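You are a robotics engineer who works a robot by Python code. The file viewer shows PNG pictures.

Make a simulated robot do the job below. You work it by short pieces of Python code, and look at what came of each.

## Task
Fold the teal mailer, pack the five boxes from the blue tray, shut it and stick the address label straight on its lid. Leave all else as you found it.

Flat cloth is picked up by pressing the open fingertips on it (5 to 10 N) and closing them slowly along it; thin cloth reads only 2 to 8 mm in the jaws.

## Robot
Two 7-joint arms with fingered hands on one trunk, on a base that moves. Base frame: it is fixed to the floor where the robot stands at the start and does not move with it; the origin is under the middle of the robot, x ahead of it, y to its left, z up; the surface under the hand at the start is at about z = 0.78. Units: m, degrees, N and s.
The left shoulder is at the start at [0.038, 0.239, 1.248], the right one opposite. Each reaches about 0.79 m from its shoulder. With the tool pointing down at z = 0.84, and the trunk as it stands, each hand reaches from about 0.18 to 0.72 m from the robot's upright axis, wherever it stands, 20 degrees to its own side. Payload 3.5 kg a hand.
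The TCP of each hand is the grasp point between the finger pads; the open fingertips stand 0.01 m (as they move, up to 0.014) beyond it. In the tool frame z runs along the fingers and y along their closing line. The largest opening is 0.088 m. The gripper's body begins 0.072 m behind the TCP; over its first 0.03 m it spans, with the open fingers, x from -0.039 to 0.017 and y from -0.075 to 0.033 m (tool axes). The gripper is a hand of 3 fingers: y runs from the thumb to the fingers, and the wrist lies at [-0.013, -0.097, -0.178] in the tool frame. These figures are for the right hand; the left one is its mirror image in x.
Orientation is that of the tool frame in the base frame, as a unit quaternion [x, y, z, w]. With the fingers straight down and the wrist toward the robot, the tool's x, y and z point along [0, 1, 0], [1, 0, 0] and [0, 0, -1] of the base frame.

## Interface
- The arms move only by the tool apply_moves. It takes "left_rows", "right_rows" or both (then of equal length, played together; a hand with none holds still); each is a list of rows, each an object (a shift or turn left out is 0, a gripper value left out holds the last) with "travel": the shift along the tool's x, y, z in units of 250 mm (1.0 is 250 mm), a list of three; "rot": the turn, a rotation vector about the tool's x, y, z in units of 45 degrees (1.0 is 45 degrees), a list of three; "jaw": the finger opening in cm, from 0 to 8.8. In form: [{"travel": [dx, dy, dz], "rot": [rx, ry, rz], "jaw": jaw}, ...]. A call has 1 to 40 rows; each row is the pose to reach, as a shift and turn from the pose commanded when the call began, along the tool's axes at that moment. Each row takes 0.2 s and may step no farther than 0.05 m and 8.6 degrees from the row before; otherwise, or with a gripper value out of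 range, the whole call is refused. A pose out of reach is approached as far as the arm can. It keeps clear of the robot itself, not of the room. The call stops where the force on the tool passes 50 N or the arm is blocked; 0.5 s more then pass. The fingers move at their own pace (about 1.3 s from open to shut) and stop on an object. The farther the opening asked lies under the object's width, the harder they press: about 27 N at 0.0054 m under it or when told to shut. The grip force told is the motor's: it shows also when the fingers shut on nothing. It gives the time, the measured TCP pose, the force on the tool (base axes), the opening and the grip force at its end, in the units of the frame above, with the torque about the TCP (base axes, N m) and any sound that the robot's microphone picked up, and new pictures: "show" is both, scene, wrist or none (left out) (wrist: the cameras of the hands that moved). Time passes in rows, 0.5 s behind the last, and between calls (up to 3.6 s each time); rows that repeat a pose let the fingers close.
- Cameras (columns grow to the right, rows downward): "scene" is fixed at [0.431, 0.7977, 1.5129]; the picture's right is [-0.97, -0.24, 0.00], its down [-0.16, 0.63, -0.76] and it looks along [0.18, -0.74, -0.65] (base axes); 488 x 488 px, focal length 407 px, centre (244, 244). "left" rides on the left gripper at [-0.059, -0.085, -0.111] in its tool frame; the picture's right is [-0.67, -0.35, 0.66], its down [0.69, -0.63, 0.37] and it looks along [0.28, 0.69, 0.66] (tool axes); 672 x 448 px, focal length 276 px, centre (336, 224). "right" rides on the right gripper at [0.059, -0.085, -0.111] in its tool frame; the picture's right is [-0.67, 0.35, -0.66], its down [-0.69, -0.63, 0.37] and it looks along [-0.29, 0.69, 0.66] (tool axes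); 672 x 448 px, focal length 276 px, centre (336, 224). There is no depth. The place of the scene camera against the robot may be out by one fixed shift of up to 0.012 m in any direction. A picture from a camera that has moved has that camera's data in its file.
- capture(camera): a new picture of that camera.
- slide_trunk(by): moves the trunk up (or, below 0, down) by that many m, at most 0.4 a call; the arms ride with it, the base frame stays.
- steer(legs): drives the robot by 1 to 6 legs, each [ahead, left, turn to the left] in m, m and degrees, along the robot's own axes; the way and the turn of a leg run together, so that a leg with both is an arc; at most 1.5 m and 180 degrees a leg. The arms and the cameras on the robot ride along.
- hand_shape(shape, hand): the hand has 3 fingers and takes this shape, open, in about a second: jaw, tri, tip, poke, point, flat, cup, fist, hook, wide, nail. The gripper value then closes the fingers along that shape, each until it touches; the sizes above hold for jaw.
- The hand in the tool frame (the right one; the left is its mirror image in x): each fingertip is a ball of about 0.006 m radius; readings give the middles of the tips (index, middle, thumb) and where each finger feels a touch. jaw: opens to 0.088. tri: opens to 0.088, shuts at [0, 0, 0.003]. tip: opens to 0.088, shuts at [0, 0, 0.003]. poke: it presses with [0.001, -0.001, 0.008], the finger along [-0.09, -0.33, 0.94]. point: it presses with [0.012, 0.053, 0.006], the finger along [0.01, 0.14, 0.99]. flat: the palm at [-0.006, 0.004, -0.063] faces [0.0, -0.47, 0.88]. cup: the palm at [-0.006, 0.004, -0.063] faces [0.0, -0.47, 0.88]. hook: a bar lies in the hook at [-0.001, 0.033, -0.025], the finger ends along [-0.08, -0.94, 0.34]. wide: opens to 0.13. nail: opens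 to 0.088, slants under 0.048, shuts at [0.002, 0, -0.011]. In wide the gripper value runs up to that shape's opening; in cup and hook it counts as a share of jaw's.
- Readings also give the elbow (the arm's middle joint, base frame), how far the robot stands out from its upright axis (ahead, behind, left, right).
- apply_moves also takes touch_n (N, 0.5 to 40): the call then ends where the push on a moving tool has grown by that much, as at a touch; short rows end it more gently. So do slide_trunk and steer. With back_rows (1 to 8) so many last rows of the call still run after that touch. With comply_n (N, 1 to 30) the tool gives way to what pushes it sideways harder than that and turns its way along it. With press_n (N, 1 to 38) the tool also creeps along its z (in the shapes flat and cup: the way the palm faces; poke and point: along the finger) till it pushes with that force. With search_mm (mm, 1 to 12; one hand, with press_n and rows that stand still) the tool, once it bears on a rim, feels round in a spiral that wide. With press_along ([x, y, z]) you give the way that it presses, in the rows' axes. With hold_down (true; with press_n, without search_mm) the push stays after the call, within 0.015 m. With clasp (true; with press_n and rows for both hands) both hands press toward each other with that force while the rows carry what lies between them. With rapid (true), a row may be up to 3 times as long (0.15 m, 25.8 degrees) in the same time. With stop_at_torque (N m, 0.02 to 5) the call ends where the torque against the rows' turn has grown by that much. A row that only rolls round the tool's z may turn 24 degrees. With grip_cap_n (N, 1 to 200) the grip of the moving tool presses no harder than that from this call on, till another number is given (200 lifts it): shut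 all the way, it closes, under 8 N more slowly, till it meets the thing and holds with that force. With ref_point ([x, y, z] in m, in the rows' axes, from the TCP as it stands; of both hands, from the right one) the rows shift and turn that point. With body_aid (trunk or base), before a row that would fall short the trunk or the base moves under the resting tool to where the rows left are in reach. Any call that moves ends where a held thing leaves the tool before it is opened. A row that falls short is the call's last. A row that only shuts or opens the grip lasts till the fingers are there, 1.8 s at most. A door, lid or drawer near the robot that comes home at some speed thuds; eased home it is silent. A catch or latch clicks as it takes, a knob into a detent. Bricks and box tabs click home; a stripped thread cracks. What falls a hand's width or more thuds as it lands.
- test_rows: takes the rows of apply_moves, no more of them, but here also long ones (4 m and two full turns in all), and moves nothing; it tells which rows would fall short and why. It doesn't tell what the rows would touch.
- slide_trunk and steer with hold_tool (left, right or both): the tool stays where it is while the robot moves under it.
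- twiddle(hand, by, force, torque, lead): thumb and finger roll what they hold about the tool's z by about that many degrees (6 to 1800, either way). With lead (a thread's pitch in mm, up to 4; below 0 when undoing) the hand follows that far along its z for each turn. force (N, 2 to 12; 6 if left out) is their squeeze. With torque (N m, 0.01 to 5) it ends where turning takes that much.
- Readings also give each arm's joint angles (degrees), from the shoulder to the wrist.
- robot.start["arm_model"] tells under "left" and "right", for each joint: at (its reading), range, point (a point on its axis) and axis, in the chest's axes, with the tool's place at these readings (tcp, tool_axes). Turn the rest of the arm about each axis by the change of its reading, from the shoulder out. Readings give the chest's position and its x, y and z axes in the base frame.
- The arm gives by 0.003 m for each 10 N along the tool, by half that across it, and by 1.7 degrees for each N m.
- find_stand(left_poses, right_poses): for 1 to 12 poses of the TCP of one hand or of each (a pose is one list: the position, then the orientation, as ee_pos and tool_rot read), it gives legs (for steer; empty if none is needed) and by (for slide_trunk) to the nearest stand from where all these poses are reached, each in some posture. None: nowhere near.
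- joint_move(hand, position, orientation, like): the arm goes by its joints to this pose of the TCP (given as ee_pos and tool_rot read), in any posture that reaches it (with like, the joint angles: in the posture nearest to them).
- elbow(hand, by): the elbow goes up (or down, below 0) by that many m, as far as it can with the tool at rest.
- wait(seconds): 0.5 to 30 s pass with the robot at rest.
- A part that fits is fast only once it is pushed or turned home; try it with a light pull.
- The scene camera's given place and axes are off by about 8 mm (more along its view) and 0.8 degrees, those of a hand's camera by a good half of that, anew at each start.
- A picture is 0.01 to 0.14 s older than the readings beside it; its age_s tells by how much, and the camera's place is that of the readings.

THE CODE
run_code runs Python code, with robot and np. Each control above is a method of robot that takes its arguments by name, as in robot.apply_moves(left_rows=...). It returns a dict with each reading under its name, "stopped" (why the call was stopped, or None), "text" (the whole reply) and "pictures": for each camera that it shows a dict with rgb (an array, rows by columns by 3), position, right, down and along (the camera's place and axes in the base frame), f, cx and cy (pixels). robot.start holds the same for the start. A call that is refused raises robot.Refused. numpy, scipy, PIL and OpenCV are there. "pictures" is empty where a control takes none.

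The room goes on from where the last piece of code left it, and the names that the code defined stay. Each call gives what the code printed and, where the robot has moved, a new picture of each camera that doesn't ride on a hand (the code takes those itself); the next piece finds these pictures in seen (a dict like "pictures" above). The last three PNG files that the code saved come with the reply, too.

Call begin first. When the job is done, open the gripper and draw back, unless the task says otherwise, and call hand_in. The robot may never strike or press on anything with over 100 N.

Request:
begin()

```text
The code runs in /workdir/runs/start0.
time_s: 0.0
left_ee_pos: [0.4622, 0.0657, 1.0788]
left_tool_rot: [0.707, 0.707, 0.001, -0.001]
left_wrist_force: [0.1, -0.4, -0.3]
left_ft_torque: [0.0, -0.02, -0.03]
left_width: 0.0875
left_gripper_force: 0.0
left_shape: jaw
left_fingertips: [[-0.0056, 0.0491, 0.0023], [0.0086, 0.05, 0.0027], [0.0001, -0.0502, 0.0012]]
left_joint angles: [40.5, -9.6, -11.2, 115.5, 54.3, -158.8, 85.0]
left_elbow: [0.2209, 0.1597, 1.0213]
right_ee_pos: [0.3785, -0.3353, 1.0346]
right_tool_rot: [0.707, 0.708, 0.0, -0.001]
right_wrist_force: [0.0, -0.2, -0.2]
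right_ft_torque: [0.01, 0.02, 0.0]
right_width: 0.0876
right_gripper_force: 0.0
right_shape: jaw
right_fingertips: [[0.0054, 0.0486, 0.0028], [-0.0084, 0.0499, 0.0022], [0.0002, -0.0492, 0.0016]]
right_joint angles: [5.8, 57.1, 6.4, 135.4, 82.7, -108.7, 70.0]
right_elbow: [0.0704, -0.4918, 1.0851]
trunk travel left (down, up): [-0.32, 0.135]
robot x, y, heading: [0.0031, -0.0006, -0.1]
stands out: [0.527, 0.23, 0.31, 0.574]
chest position: [-0.0129, -0.0008, 1.2441]
chest axes: [[0.9987, 0.0001, -0.0515], [0.0, 1.0, 0.0014], [0.0515, -0.0014, 0.9987]]
at 0 s; pictures: scene
```

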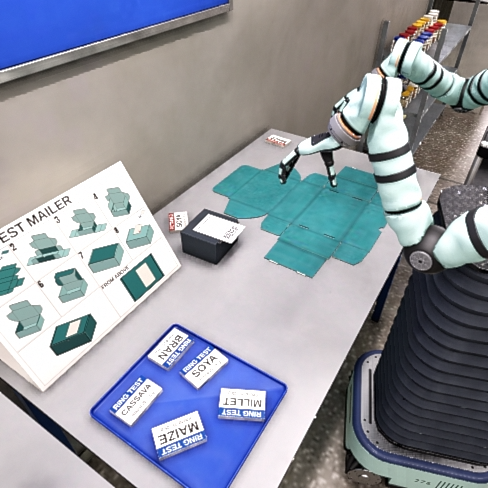

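```python
import numpy as np, cv2, json
from PIL import Image
print(robot.start.keys())
print(json.dumps(robot.start["arm_model"], default=lambda o: o.tolist()))
def save(p,name,scale=1):
    im=Image.fromarray(p['rgb'])
    if scale!=1: im=im.resize((int(im.width*scale),int(im.height*scale)),Image.LANCZOS)
    im.save(name)
pics={}
for c in ['scene','left','right']:
    r=robot.capture(camera=c)
    print(r.keys())
    p=r['pictures'][c]; pics[c]=p
    print({k:v for k,v in p.items() if k!='rgb'})
    save(p,c+'.png',2.5 if c=='scene' else 2)
```

```text
dict_keys(['stopped', 'text', 'time_s', 'left_ee_pos', 'left_tool_rot', 'left_wrist_force', 'left_ft_torque', 'left_width', 'left_gripper_force', 'left_shape', 'left_fingertips', 'left_joint angles', 'left_elbow', 'right_ee_pos', 'right_tool_rot', 'right_wrist_force', 'right_ft_torque', 'right_width', 'right_gripper_force', 'right_shape', 'right_fingertips', 'right_joint angles', 'right_elbow', 'trunk travel left (down, up)', 'robot x, y, heading', 'stands out', 'chest position', 'chest axes', 'pictures', 'arm_model'])
{"left": {"at": [40.51, -9.64, -11.19, 115.47, 54.29, -158.85, 84.99], "range": [[-66.0, 170.0], [-23.0, 147.0], [-147.0, 147.0], [2.0, 144.0], [-164.0, 164.0], [-164.0, 164.0], [-172.0, 172.0]], "point": [[0.0378, 0.1748, 0.0009], [0.0507, 0.2408, 0.0053], [0.1032, 0.2198, -0.0651], [0.2456, 0.1602, -0.2116], [0.3032, 0.1279, -0.1421], [0.3754, 0.0819, 0.0325], [0.4107, 0.0818, -0.0097]], "axis": [[0.0004, -0.9558, -0.2941], [0.7593, -0.1911, 0.6221], [-0.5809, 0.2319, 0.7802], [-0.4351, -0.8986, -0.0569], [-0.3713, 0.2366, -0.8979], [-0.9824, -0.076, -0.1709], [-0.6426, 0.0012, 0.7662]], "slides": [false, false, false, false, false, false, false], "tcp": [0.4814, 0.0689, -0.1401], "tool_axes": [[-0.0001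, 1.0, -0.0017], [0.9987, 0.0002, 0.052], [0.052, -0.0017, -0.9986]]}, "right": {"at": [5.79, 57.09, 6.38, 135.37, 82.75, -108.67, 69.96], "range": [[-66.0, 170.0], [-23.0, 147.0], [-147.0, 147.0], [2.0, 144.0], [-164.0, 164.0], [-164.0, 164.0], [-172.0, 172.0]], "point": [[0.0378, -0.1712, 0.0014], [0.0398, -0.2386, 0.0016], [0.0469, -0.3144, -0.0471], [0.0917, -0.4921, -0.155], [0.1714, -0.4571, -0.1147], [0.2946, -0.3453, -0.0143], [0.3299, -0.3453, -0.0564]], "axis": [[-0.0006, -0.9549, 0.2969], [-0.9947, -0.0299, -0.0981], [0.0783, -0.8391, -0.5383], [-0.1764, -0.5431, 0.8209], [0.6336, 0.5756, 0.5169], [0.9447, -0.2966, 0.1399], [0.6425, -0.0015, -0.7663]], "slides": [false, false, false, false, false, false, false], "tcp": [0.4006, -0.3329, -0.1868], "tool_axes": [[0.0001, 1.0, -0.0018], [0.9987, -0.0001, 0.052], [0.052, -0.0018, -0.9986]]}}
dict_keys(['stopped', 'text', 'taken', 'pictures'])
{'position': array([0.431 , 0.7977, 1.5129]), 'right': array([-0.9709, -0.2395,  0.    ]), 'down': array([-0.156 ,  0.6325, -0.7587]), 'along': array([ 0.1817, -0.7366, -0.6515]), 'f': 407.3, 'cx': 244.0, 'cy': 244.0, 'age_s': 0.031}
dict_keys(['stopped', 'text', 'taken', 'pictures'])
{'position': array([0.3792, 0.0074, 1.1877]), 'right': array([-0.3487, -0.6697, -0.6557]), 'down': array([-0.6296,  0.6856, -0.3654]), 'along': array([ 0.6943,  0.2854, -0.6607]), 'f': 276.1, 'cx': 336.0, 'cy': 224.0, 'age_s': 0.021}
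dict_keys(['stopped', 'text', 'taken', 'pictures'])
{'position': array([ 0.2948, -0.2768,  1.1446]), 'right': array([ 0.3496, -0.6706,  0.6543]), 'down': array([-0.6304, -0.685 , -0.3652]), 'along': array([ 0.6931, -0.2848, -0.6621]), 'f': 276.1, 'cx': 336.0, 'cy': 224.0, 'age_s': 0.04}
at 0 s; pictures: scene.png, left.png, right.png
```

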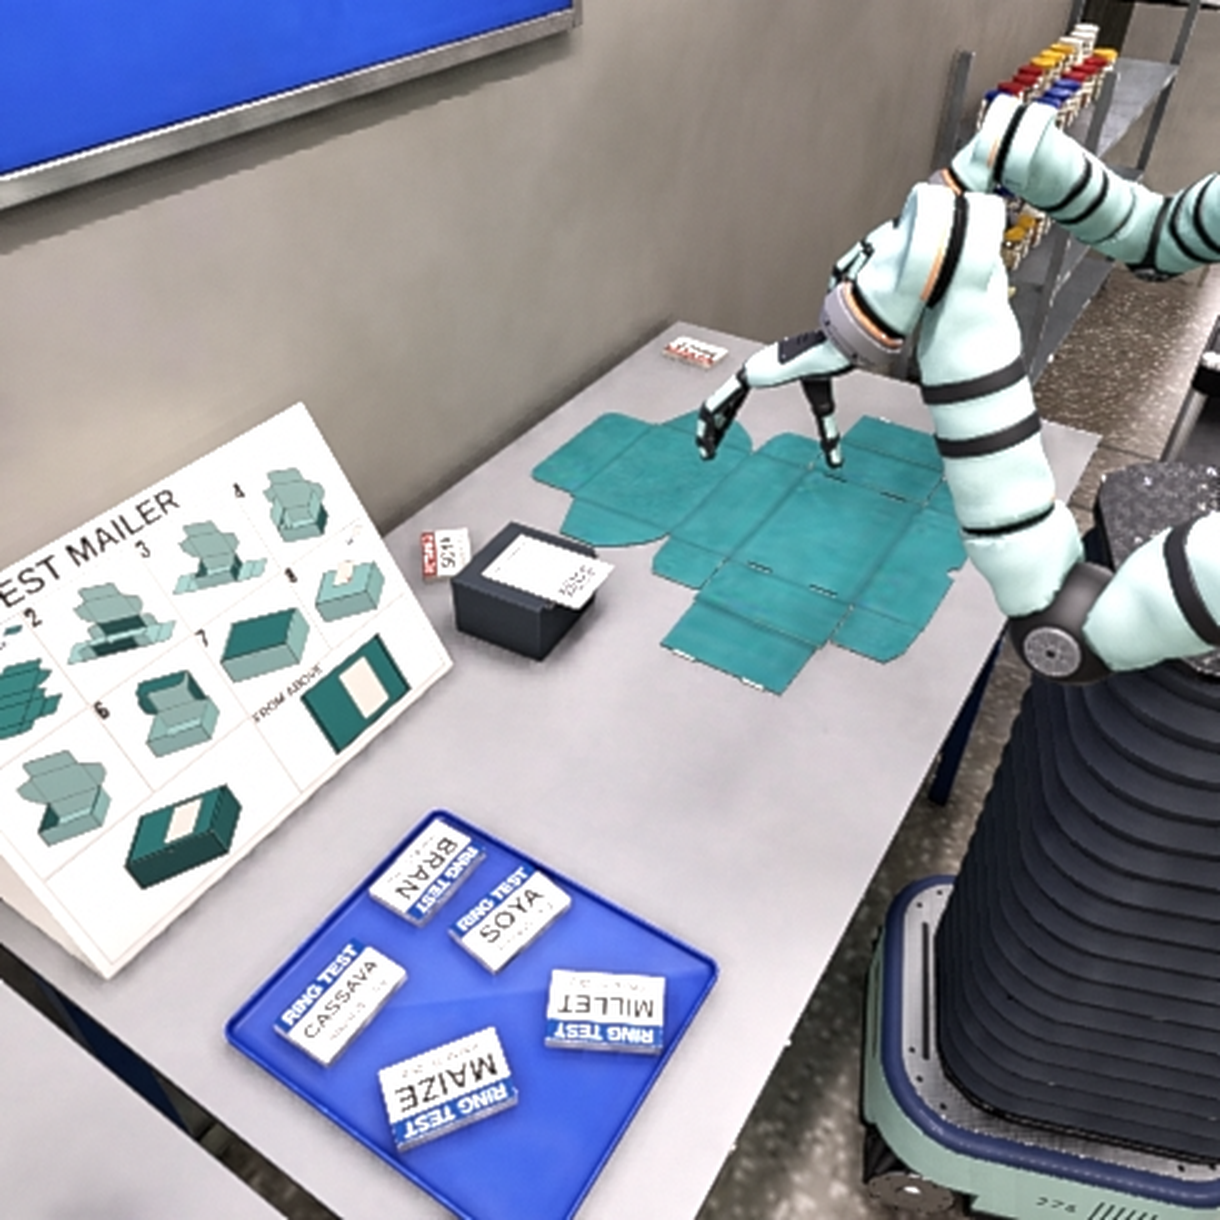

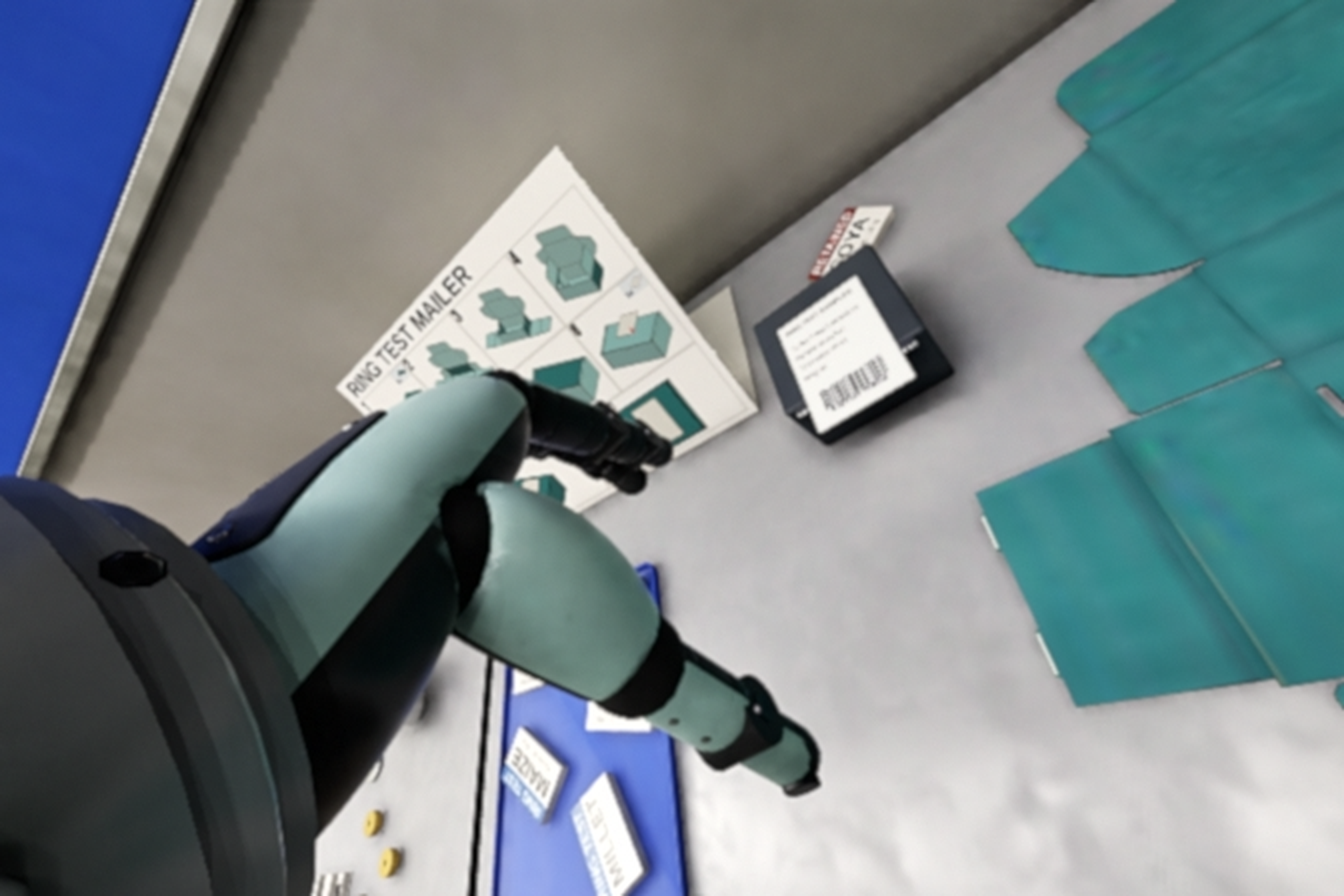

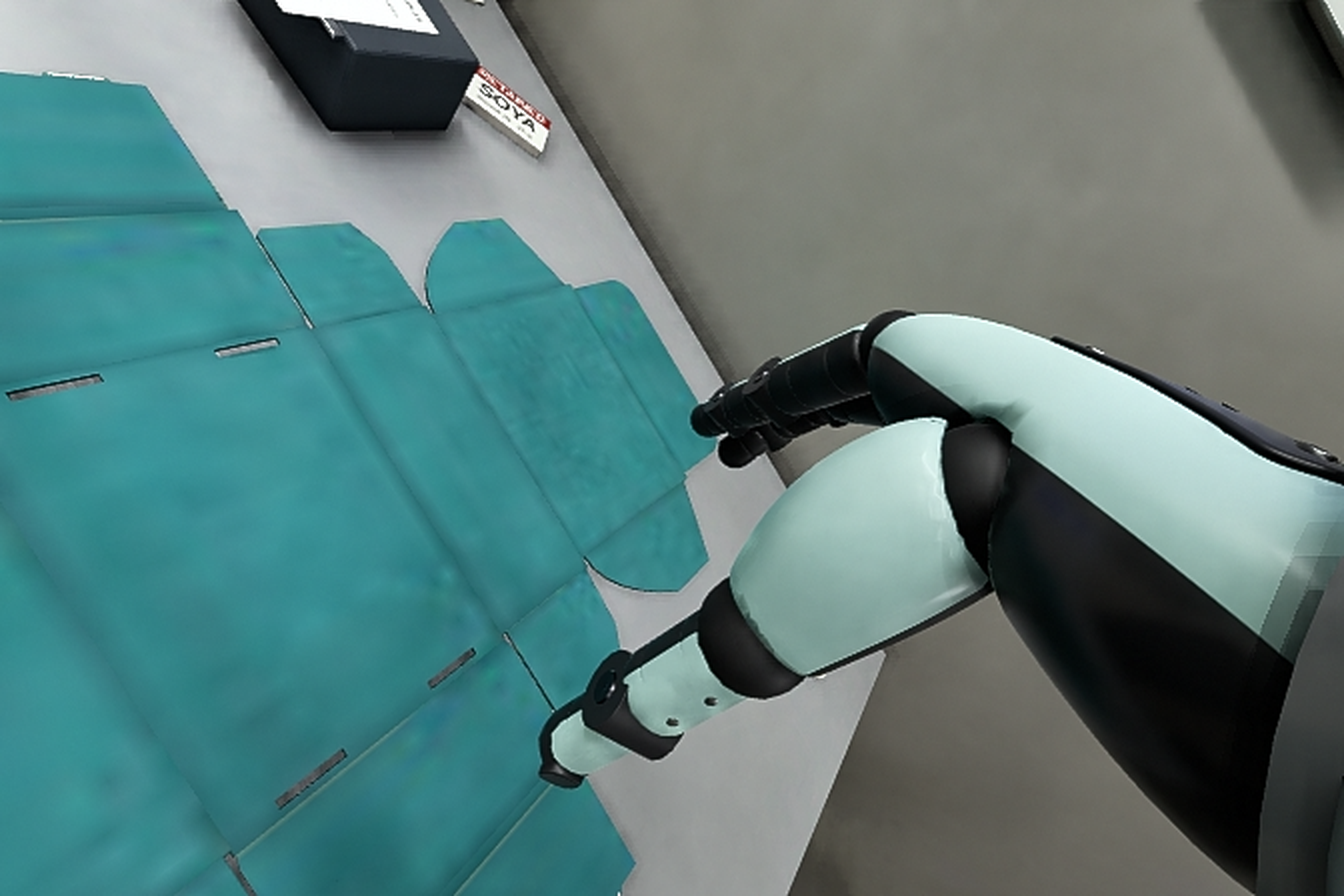

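```python
from scipy.spatial.transform import Rotation as Rot, Slerp
S=dict(robot.start)
def upd(r):
    for k,v in r.items():
        if k!='pictures': S[k]=v
    return r
def ray(p,u,v):
    d=p['along']+p['right']*(u-p['cx'])/p['f']+p['down']*(v-p['cy'])/p['f']
    return d/np.linalg.norm(d)
def hit(p,u,v,z=0.78):
    d=ray(p,u,v); t=(z-p['position'][2])/d[2]
    return p['position']+t*d
def proj(p,X):
    X=np.asarray(X,float); d=X-p['position']
    z=d@p['along']
    return np.stack([p['cx']+p['f']*(d@p['right'])/z,p['cy']+p['f']*(d@p['down'])/z],-1)
def topdown(p,x0,x1,y0,y1,z=0.78,res=0.001,grid=0.05):
    # image: up = +x, left = +y
    xs=np.arange(x1,x0,-res); ys=np.arange(y1,y0,-res)
    Y,X=np.meshgrid(ys,xs)
    P=np.stack([X,Y,np.full_like(X,z)],-1)
    uv=proj(p,P).astype(np.float32)-0.5
    im=cv2.remap(p['rgb'],uv[...,0],uv[...,1],cv2.INTER_CUBIC)
    im[((P-p['position'])@p['along'])<=0]=0
    im=np.ascontiguousarray(im)
    if grid:
        for x in np.arange(np.ceil(x0/grid)*grid,x1,grid):
            r=int(round((x1-x)/res)); cv2.line(im,(0,r),(8,r),(255,0,0),1); cv2.putText(im,'%.2f'%x,(10,r+4),0,0.4,(255,0,0),1)
            for y in np.arange(np.ceil(y0/grid)*grid,y1,grid):
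                c=int(round((y1-y)/res)); cv2.drawMarker(im,(c,r),(255,0,0),cv2.MARKER_CROSS,5,1)
        for y in np.arange(np.ceil(y0/grid)*grid,y1,grid):
            c=int(round((y1-y)/res)); cv2.putText(im,'%.2f'%y,(c-16,12),0,0.4,(255,0,0),1)
    return im
Image.fromarray(topdown(pics['scene'],0.1,1.0,-0.8,0.8,res=0.00125)).save('a.png')
Image.fromarray(topdown(pics['right'],0.15,0.9,-0.7,0.2,res=0.001)).save('b.png')
Image.fromarray(topdown(pics['left'],0.15,0.9,-0.4,0.6,res=0.001)).save('c.png')
```

```text
at 0 s; pictures: a.png, b.png, c.png
```

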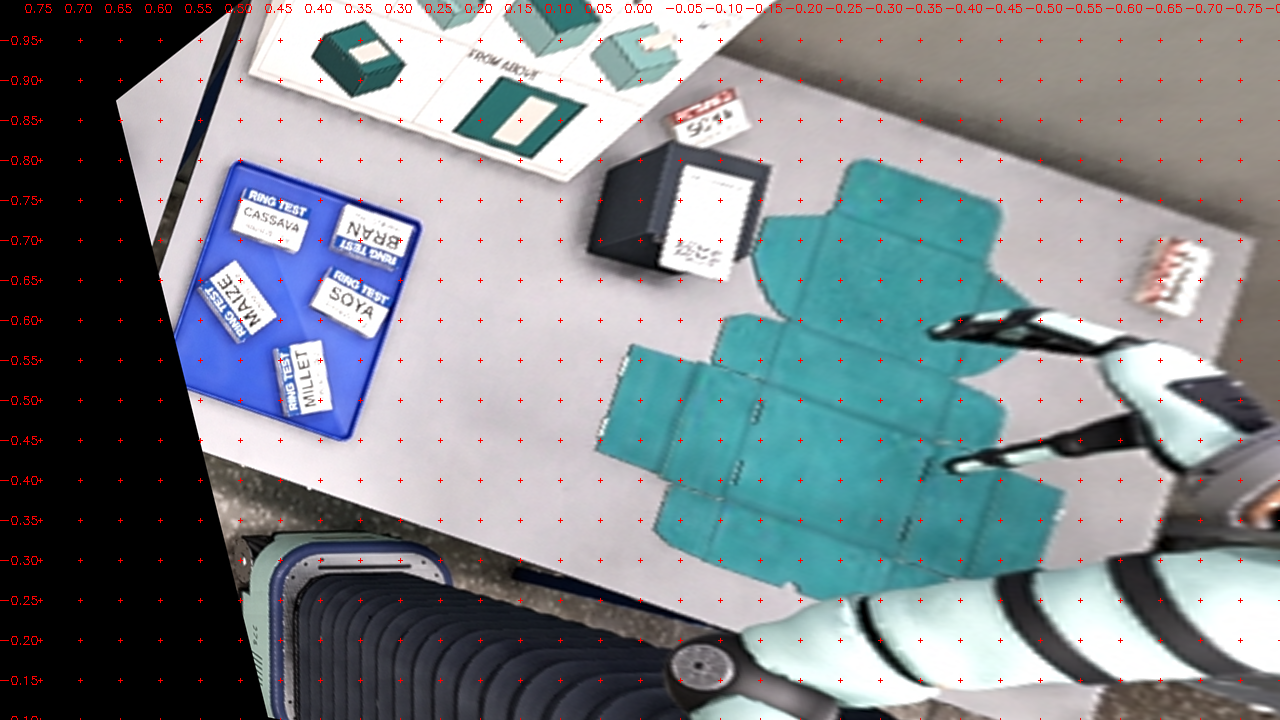

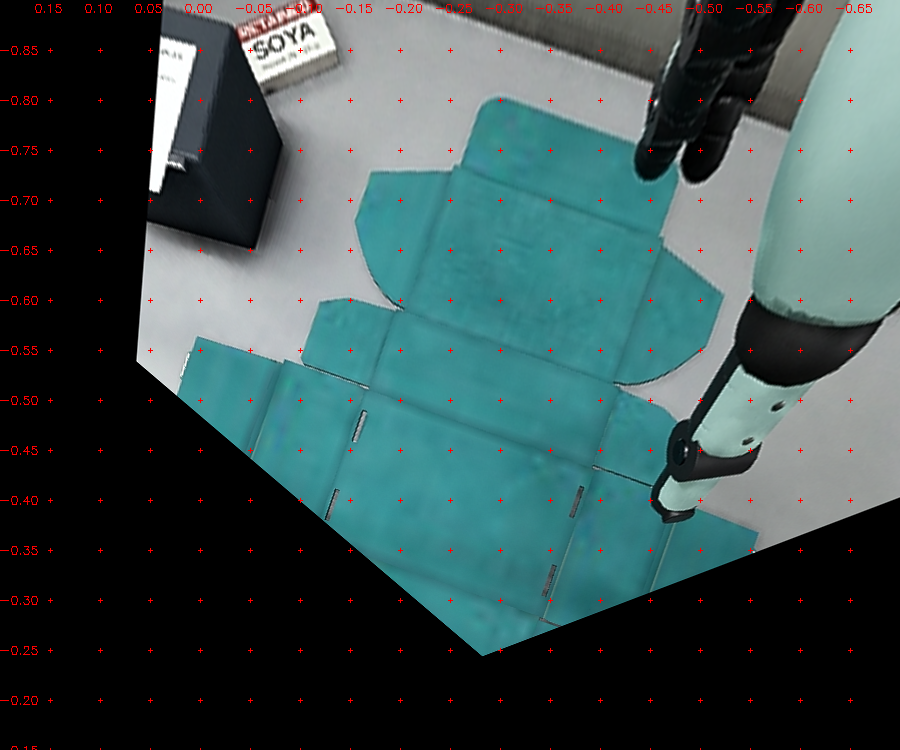

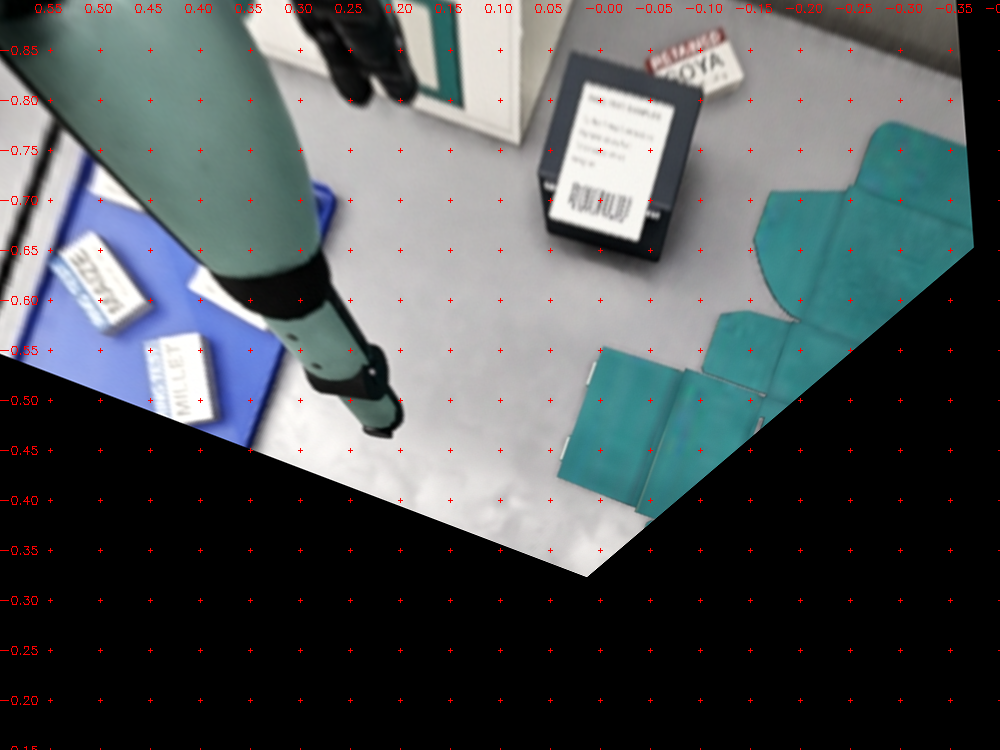

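```python
R0=np.array([[0,1,0],[1,0,0],[0,0,-1.]])
def Rz(a): return Rot.from_euler('z',a,degrees=True).as_matrix()
def Ry(a): return Rot.from_euler('y',a,degrees=True).as_matrix()
def Rx(a): return Rot.from_euler('x',a,degrees=True).as_matrix()
def Rax(ax,a): ax=np.asarray(ax,float); return Rot.from_rotvec(ax/np.linalg.norm(ax)*np.radians(a)).as_matrix()
def meas(h): return np.array(S[h+'_ee_pos'],float), Rot.from_quat(S[h+'_tool_rot']).as_matrix()
CMD={h:meas(h) for h in ['left','right']}
def sync(h=None):
    for k in ([h] if h else ['left','right']): CMD[k]=meas(k)
def torows(h,poses):
    p0,Rc=CMD[h]; rows=[]
    for q in poses:
        p,R=q[0],q[1]
        row={'travel':(Rc.T@(np.asarray(p)-p0)/0.25).tolist(),'rot':(Rot.from_matrix(Rc.T@R).as_rotvec(degrees=True)/45).tolist()}
        if len(q)>2 and q[2] is not None: row['jaw']=float(q[2])
        rows.append(row)
    return rows
def ang(Ra,Rb): return np.degrees(Rot.from_matrix(Ra.T@Rb).magnitude())
def nsteps(a,b,step=0.03,dang=7): return max(1,int(np.ceil(max(np.linalg.norm(np.asarray(a[0])-np.asarray(b[0]))/step,ang(a[1],b[1])/dang)-1e-6)))
def interp(a,b,n,jaw=None):
    rv=Rot.from_matrix(a[1].T@b[1]).as_rotvec()
    return [(np.asarray(a[0])+(np.asarray(b[0])-np.asarray(a[0]))*t,a[1]@Rot.from_rotvec(rv*t).as_matrix(),jaw) for t in np.arange(1,n+1)/n]
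def brief(r,hs=('left','right')):
    s='t=%.1f'%r.get('time_s',-1)
    if r.get('stopped'): s+=' STOP: '+str(r['stopped'])
    for h in hs:
        s+=' | %s p=%s F=%s w=%.4f g=%.1f'%(h[0].upper(),np.round(S[h+'_ee_pos'],4).tolist(),S[h+'_wrist_force'],S[h+'_width'],S[h+'_gripper_force'])
    known=('time_s','left_','right_','trunk travel','robot x','stands out','chest ')
    ex=[l for l in r['text'].split('\n') if not l.startswith(known)]
    print(s,' ## '.join(ex))
def run(left=None,right=None,quiet=False,**kw):
    n=max(len(left or []),len(right or []))
    P={}
    for h,L in (('left',left),('right',right)):
        if L: P[h]=list(L)+[L[-1]]*(n-len(L))
    for i in range(0,n,40):
        args={h+'_rows':torows(h,L[i:i+40]) for h,L in P.items()}
        r=upd(robot.apply_moves(**args,**kw))
        for h,L in P.items():
            tgt=L[i:i+40][-1]; m=meas(h)
            if r['stopped'] or any(k in kw for k in('press_n','comply_n')) or np.linalg.norm(m[0]-tgt[0])>0.008 or ang(m[1],tgt[1])>4:
                if not r['stopped'] and not any(k in kw for k in('press_n','comply_n')): print('  !! off target',h,np.round(m[0]-tgt[0],4),round(ang(m[1],tgt[1]),1))
                sync(h)
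            else: CMD[h]=(np.asarray(tgt[0],float),tgt[1])
        if r['stopped']: break
    if not quiet or r['stopped']: brief(r,tuple(P))
    return r
def go(h,p=None,R=None,jaw=None,step=0.03,dang=7,hold=0,**kw):
    a=CMD[h]; b=(a[0] if p is None else np.asarray(p,float),a[1] if R is None else R)
    L=interp(a,b,nsteps(a,b,step,dang),jaw); L+= [L[-1]]*hold
    return run(**{h:L},**kw)
def test(h,poses):
    r=robot.test_rows(**{h+'_rows':torows(h,poses)}); print(r['text']); return r
def cap(c,scale=2,name=None):
    p=robot.capture(camera=c)['pictures'][c]; pics[c]=p
    if scale: save(p,name or c+'.png',scale)
    return p
test('left',[((0.62,0.22,1.05),Rz(-15)@Ry(-25)@R0)])
```

```text
every row is in reach
left fingertips at the last pose, as now bent (base frame): [[0.662, 0.205, 1.069], [0.666, 0.218, 1.069], [0.576, 0.233, 1.028]]
at 0 s; pictures: scene
```

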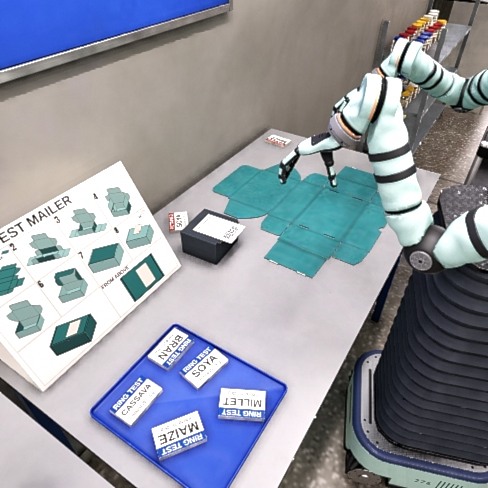

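```python
r=go('left',(0.70,0.33,1.05),Rz(-15)@Ry(-20)@R0)
print(r['text'])
p=cap('left')
```

```text
t=3.5 | L p=[0.701, 0.3307, 1.0501] F=[-0.5, -0.2, -0.6] w=0.0878 g=0.1 left joints allow a turn about the tool's z of: [40.0, -100.0]
time_s: 3.5
left_ee_pos: [0.701, 0.3307, 1.0501]
left_tool_rot: [0.782, 0.598, 0.104, 0.139]
left_wrist_force: [-0.5, -0.2, -0.6]
left_ft_torque: [0.01, 0.02, 0.0]
left_width: 0.0878
left_gripper_force: 0.1
left_shape: jaw
left_fingertips: [[-0.0056, 0.0491, 0.0023], [0.0086, 0.05, 0.0027], [0.0001, -0.0502, 0.0012]]
left_joint angles: [51.2, 34.9, -3.4, 59.9, 65.6, -63.4, 0.3]
left_elbow: [0.2768, 0.3719, 1.1126]
right_ee_pos: [0.3786, -0.3348, 1.035]
right_tool_rot: [0.707, 0.708, 0.0, -0.001]
right_wrist_force: [-0.2, 1.0, 0.2]
right_ft_torque: [-0.01, 0.03, 0.0]
right_width: 0.0877
right_gripper_force: 0.1
right_shape: jaw
right_fingertips: [[0.0054, 0.0486, 0.0028], [-0.0084, 0.0499, 0.0022], [0.0002, -0.0492, 0.0016]]
right_joint angles: [5.6, 57.1, 6.7, 135.4, 82.9, -108.5, 69.8]
right_elbow: [0.0685, -0.4932, 1.0862]
left joints allow a turn about the tool's z of: [40.0, -100.0]
trunk travel left (down, up): [-0.32, 0.135]
robot x, y, heading: [0.0031, -0.0006, -0.1]
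stands out: [0.76, 0.23, 0.443, 0.572]
chest position: [-0.0128, -0.0002, 1.2442]
chest axes: [[0.9987, 0.0, -0.0519], [0.0, 1.0, 0.0002], [0.0519, -0.0002, 0.9987]]
at 4 s; pictures: scene, left.png
```

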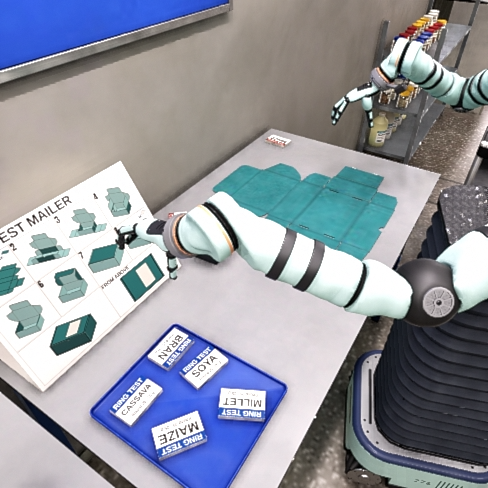

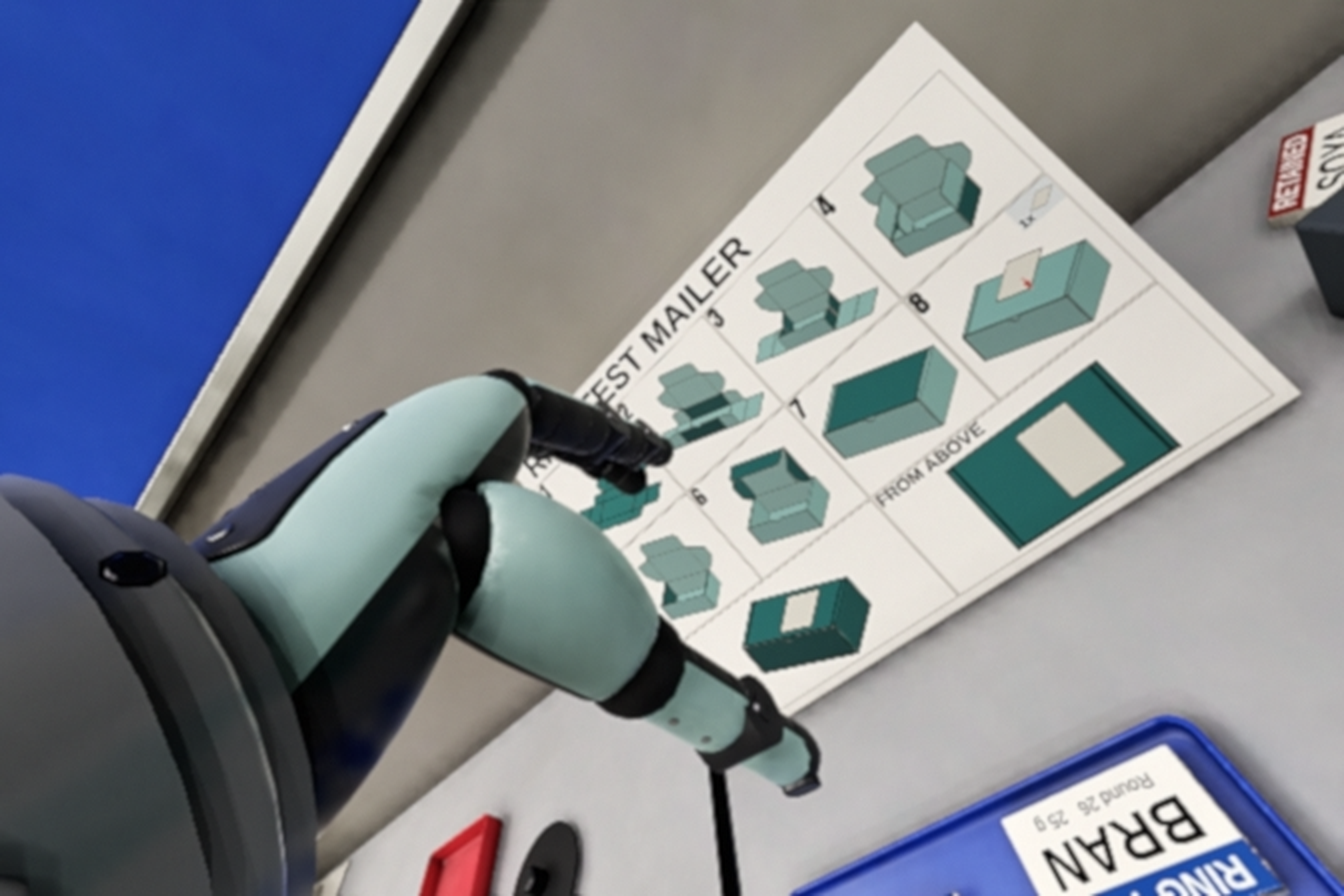

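```python
pA=pics['left']
r=go('left',(0.74,0.46,1.05),Rz(-10)@Ry(-20)@R0)
pB=cap('left')
```

```text
!! off target left [-0.0115 -0.0301 -0.0013] 1.1
t=4.9 | L p=[0.7285, 0.4299, 1.0487] F=[-0.3, -0.2, -0.1] w=0.0878 g=0.2 left hand out of reach, approached as far as the arm can: row 4 (row 4: the arm is stretched; short by 0.005 m and 0.0 degrees) ## left joints allow a turn about the tool's z of: [0.0, 0.0]
at 5 s; pictures: scene, left.png
```

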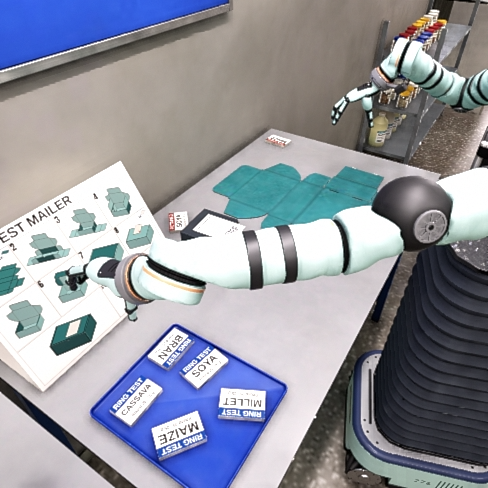

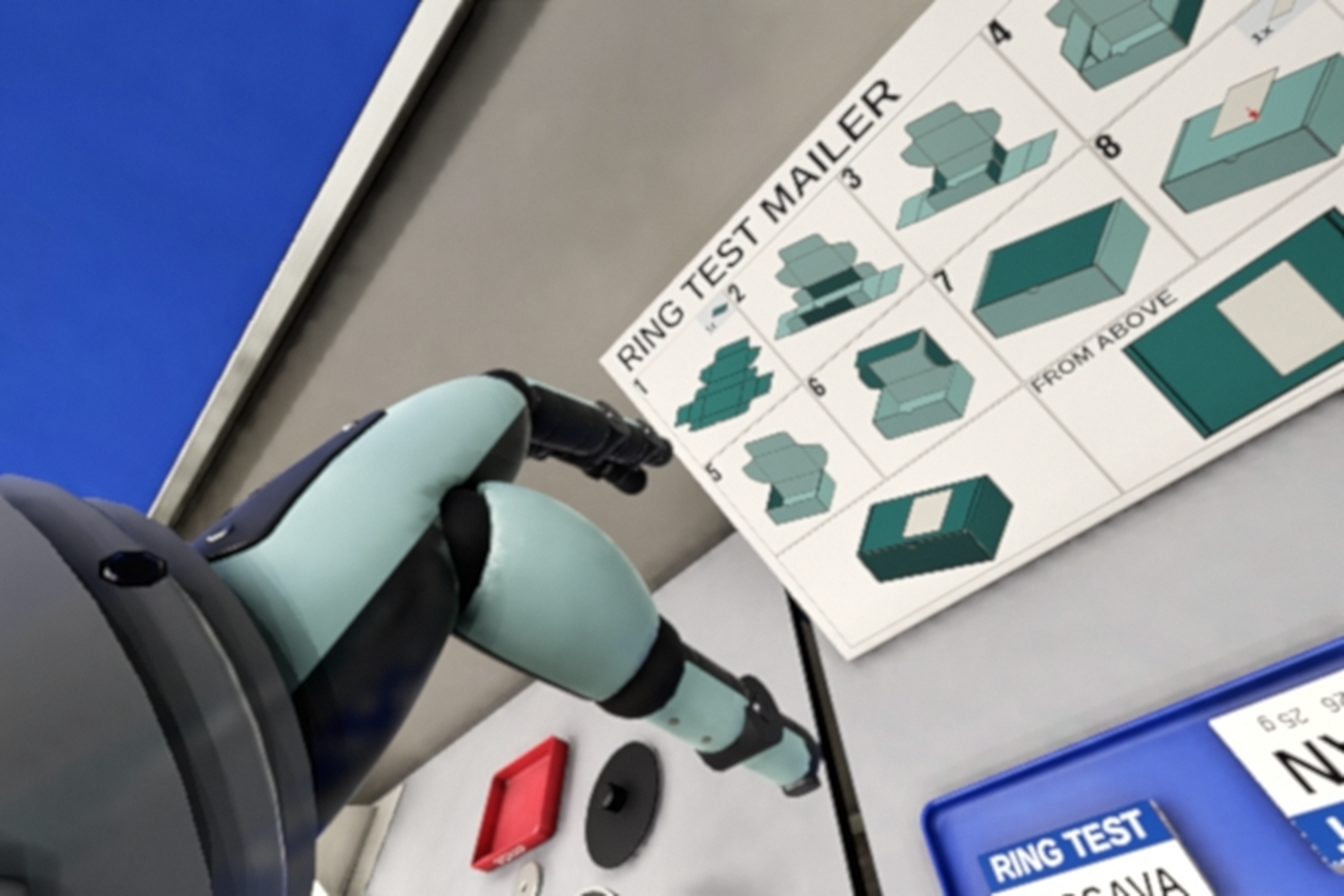

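```python
def tri(obs):
    A=np.zeros((3,3));b=np.zeros(3)
    for p,u,v in obs:
        d=ray(p,u,v);M=np.eye(3)-np.outer(d,d);A+=M;b+=M@p['position']
    X=np.linalg.solve(A,b)
    return X,[np.round(proj(p,X)-[u,v],1) for p,u,v in obs]
sc=pics['scene']
TR,e=tri([(pA,917/2,21/2),(sc,302/2.5,402/2.5)]);print(TR,e)
BR,e=tri([(pA,1300/2,394/2),(sc,453/2.5,663/2.5)]);print(BR,e)
BL,e=tri([(pB,850/2,659/2),(sc,108/2.5,978/2.5)]);print(BL,e)
def planeview(p,O,ex,ey,w,h,res):
    U,V=np.meshgrid(np.arange(0,w,res),np.arange(0,h,res))
    P=O+U[...,None]*ex+V[...,None]*ey
    uv=proj(p,P).astype(np.float32)-0.5
    return cv2.remap(p['rgb'],uv[...,0],uv[...,1],cv2.INTER_CUBIC)
TL=TR+BL-BR; ex=(TR-TL);w=np.linalg.norm(ex);ex/=w;ey=BL-TL;h=np.linalg.norm(ey);ey/=h
Image.fromarray(planeview(pA,TL,ex,ey,w,h,0.0003)).save('a.png')
Image.fromarray(planeview(pB,TL,ex,ey,w,h,0.0003)).save('b.png')
```

```text
[0.93020169 0.01199583 1.02560196] [array([-0.9,  4. ]), array([ 0.8, -1.5])]
[0.78603521 0.05875769 0.74361193] [array([-4.1, -2.4]), array([1.3, 1.1])]
[0.92174609 0.48040993 0.75750944] [array([-0.7, -1.1]), array([0.7, 0.7])]
at 5 s; pictures: a.png, b.png
```

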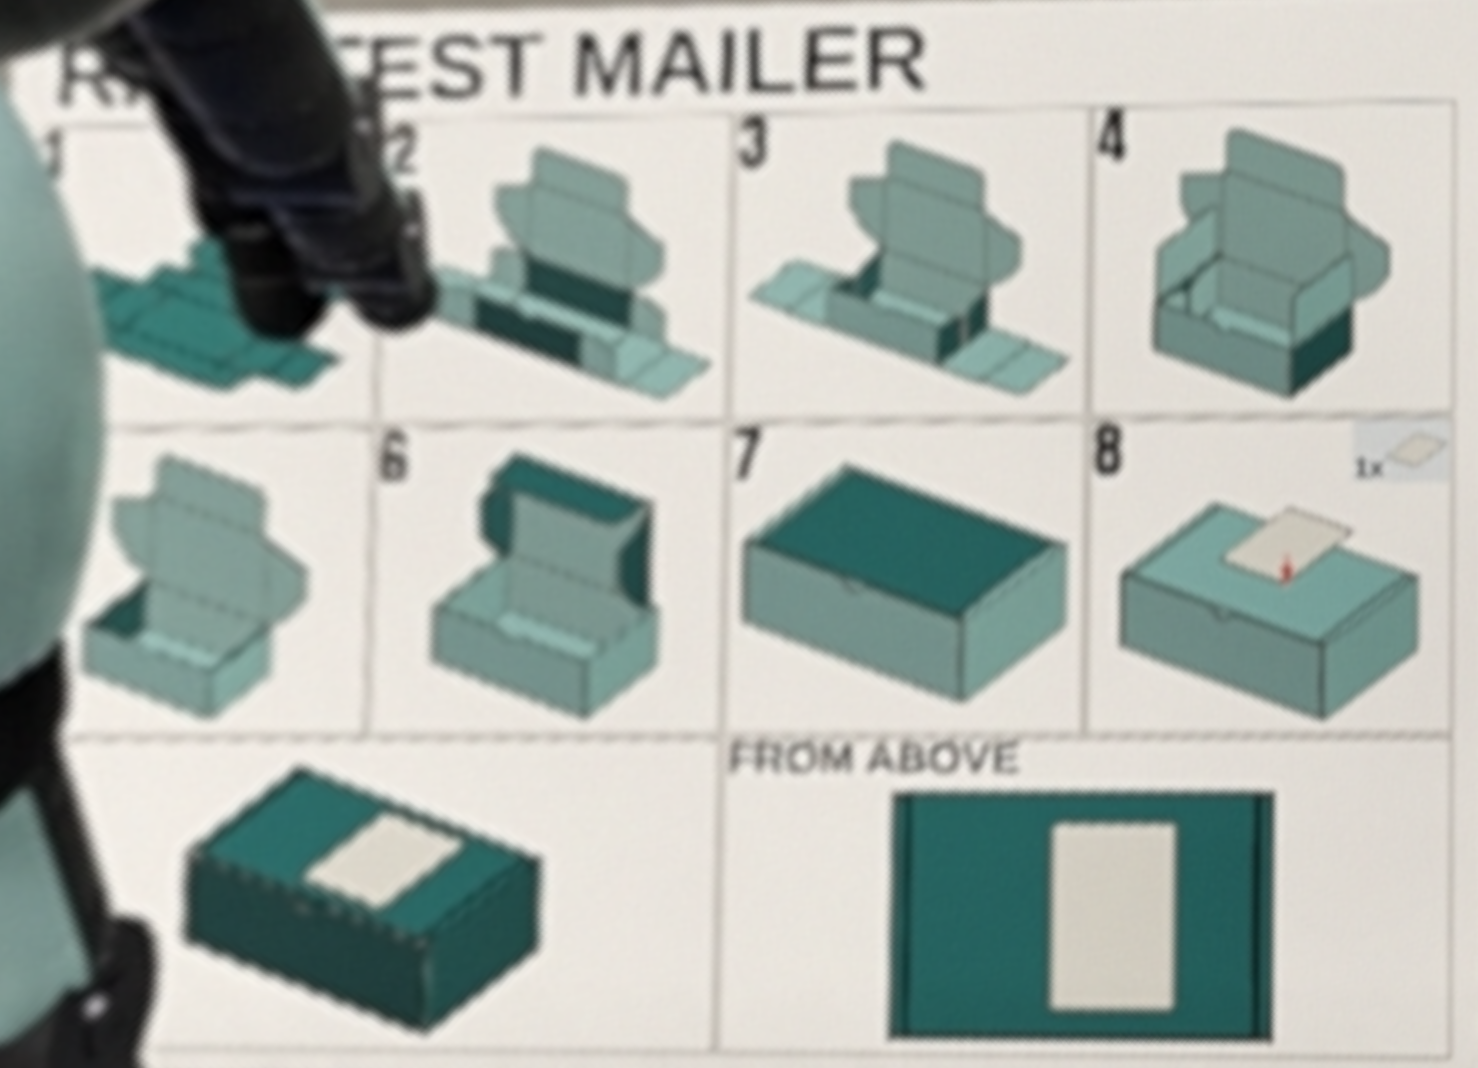

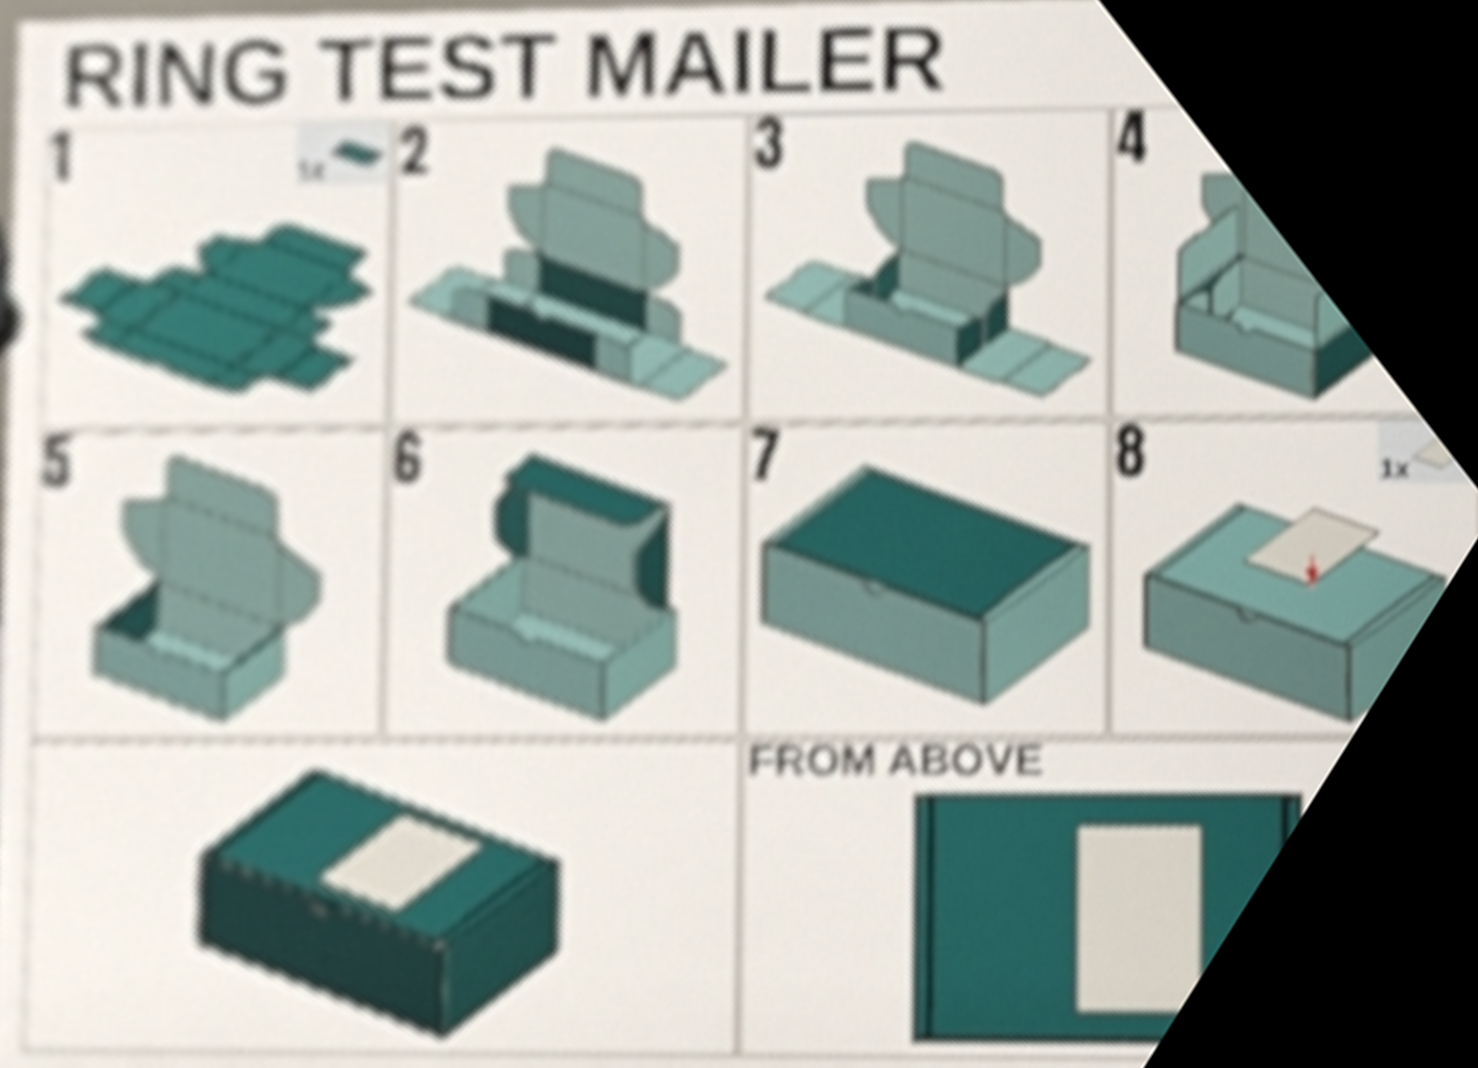

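```python
r=go('left',(0.42,0.25,1.05),R0)
r=upd(robot.steer(legs=[[0,0,-18.8],[0,-0.115,0]])); sync(); print(r['text'])
```

```text
t=8.1 | L p=[0.421, 0.2506, 1.0523] F=[-0.4, -0.4, 0.0] w=0.0878 g=0.0 left joints allow a turn about the tool's z of: [130.0, -40.0]
time_s: 10.9
left_ee_pos: [0.4407, -0.0149, 1.0516]
left_tool_rot: [0.814, 0.581, 0.001, -0.003]
left_wrist_force: [-0.7, 0.1, -0.9]
left_ft_torque: [0.0, -0.02, -0.01]
left_width: 0.0878
left_gripper_force: 0.2
left_shape: jaw
left_fingertips: [[-0.0056, 0.0491, 0.0023], [0.0086, 0.05, 0.0027], [0.0001, -0.0502, 0.0012]]
left_joint angles: [28.2, 51.9, -14.1, 132.6, 83.9, -122.9, 89.9]
left_elbow: [0.2736, 0.2687, 1.0893]
right_ee_pos: [0.2117, -0.554, 1.0344]
right_tool_rot: [0.814, 0.581, 0.002, -0.002]
right_wrist_force: [-0.1, 0.7, 0.1]
right_ft_torque: [-0.02, 0.03, -0.01]
right_width: 0.0877
right_gripper_force: 0.1
right_shape: jaw
right_fingertips: [[0.0054, 0.0486, 0.0028], [-0.0084, 0.0499, 0.0022], [0.0002, -0.0492, 0.0016]]
right_joint angles: [5.7, 57.0, 6.5, 135.2, 82.8, -108.6, 69.7]
right_elbow: [-0.1334, -0.5994, 1.0839]
trunk travel left (down, up): [-0.32, 0.134]
robot x, y, heading: [-0.0389, -0.1091, -19.0]
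stands out: [0.484, 0.265, 0.532, 0.575]
chest position: [-0.0525, -0.1102, 1.2454]
chest axes: [[0.9445, -0.3245, -0.0509], [0.325, 0.9457, 0.0029], [0.0472, -0.0193, 0.9987]]
at 11 s; pictures: scene
```

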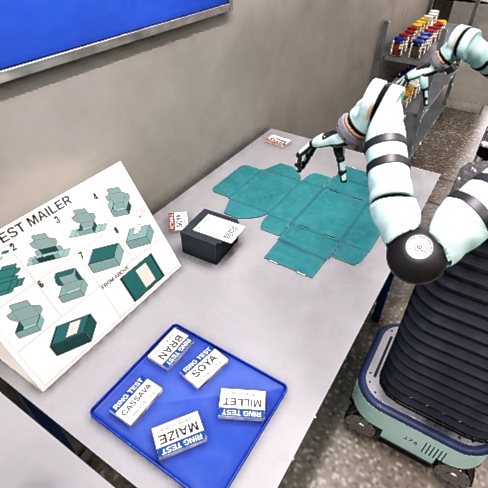

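```python
MO=np.array([0.395,-0.255,0.78]); MA=-19.0
def M2B(p): return MO+Rz(MA)@np.asarray(p,float)
def B2M(p): return Rz(MA).T@(np.asarray(p,float)-MO)
def PM(p,R,jaw=None): return (M2B(p),Rz(MA)@R,jaw)
def cmdM(h): return B2M(CMD[h][0]),Rz(MA).T@CMD[h][1]
def measM(h): m=meas(h); return B2M(m[0]),Rz(MA).T@m[1]
def gom(h,p=None,R=None,**kw): return go(h,None if p is None else M2B(p),None if R is None else Rz(MA)@R,**kw)
def go2(l,r_,step=0.03,dang=7,hold=0,**kw):
    l=PM(*l); r_=PM(*r_)
    n=max(nsteps(CMD['left'],l,step,dang),nsteps(CMD['right'],r_,step,dang))
    L=interp(CMD['left'],l,n,l[2]);Rr=interp(CMD['right'],r_,n,r_[2])
    return run(left=L+[L[-1]]*hold,right=Rr+[Rr[-1]]*hold,**kw)
def brief(r,hs=('left','right')):
    s='t=%.1f'%r.get('time_s',-1)
    if r.get('stopped'): s+=' STOP: '+str(r['stopped'])
    for h in hs:
        s+=' | %s pM=%s FM=%s w=%.4f g=%.1f'%(h[0].upper(),np.round(measM(h)[0],4).tolist(),np.round(Rz(MA).T@np.array(S[h+'_wrist_force']),1).tolist(),S[h+'_width'],S[h+'_gripper_force'])
    known=('time_s','left_ee','right_ee','left_tool','right_tool','left_wrist_force','right_wrist_force','left_ft','right_ft','left_width','right_width','left_gripper','right_gripper','left_shape','right_shape','left_fingertips','right_fingertips','left_joint','right_joint','left_elbow','right_elbow','trunk travel','robot x','stands out','chest ','left joints allow','right joints allow')
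    ex=[l for l in r['text'].split('\n') if not l.startswith(known)]
    print(s,' ## '.join(ex))
r=go2(((-0.06,0.30,0.30),R0),((-0.06,-0.26,0.30),R0))
cal=[]
cal.append(('left',cap('left'),meas('left')));cal.append(('right',cap('right'),meas('right')))
```

```text
t=12.8 | L pM=[-0.0606, 0.3044, 0.3007] FM=[-0.5, -0.3, 0.5] w=0.0878 g=0.1 | R pM=[-0.0611, -0.258, 0.3016] FM=[-0.1, 0.4, 0.3] w=0.0877 g=0.1
at 13 s; pictures: scene, left.png, right.png
```

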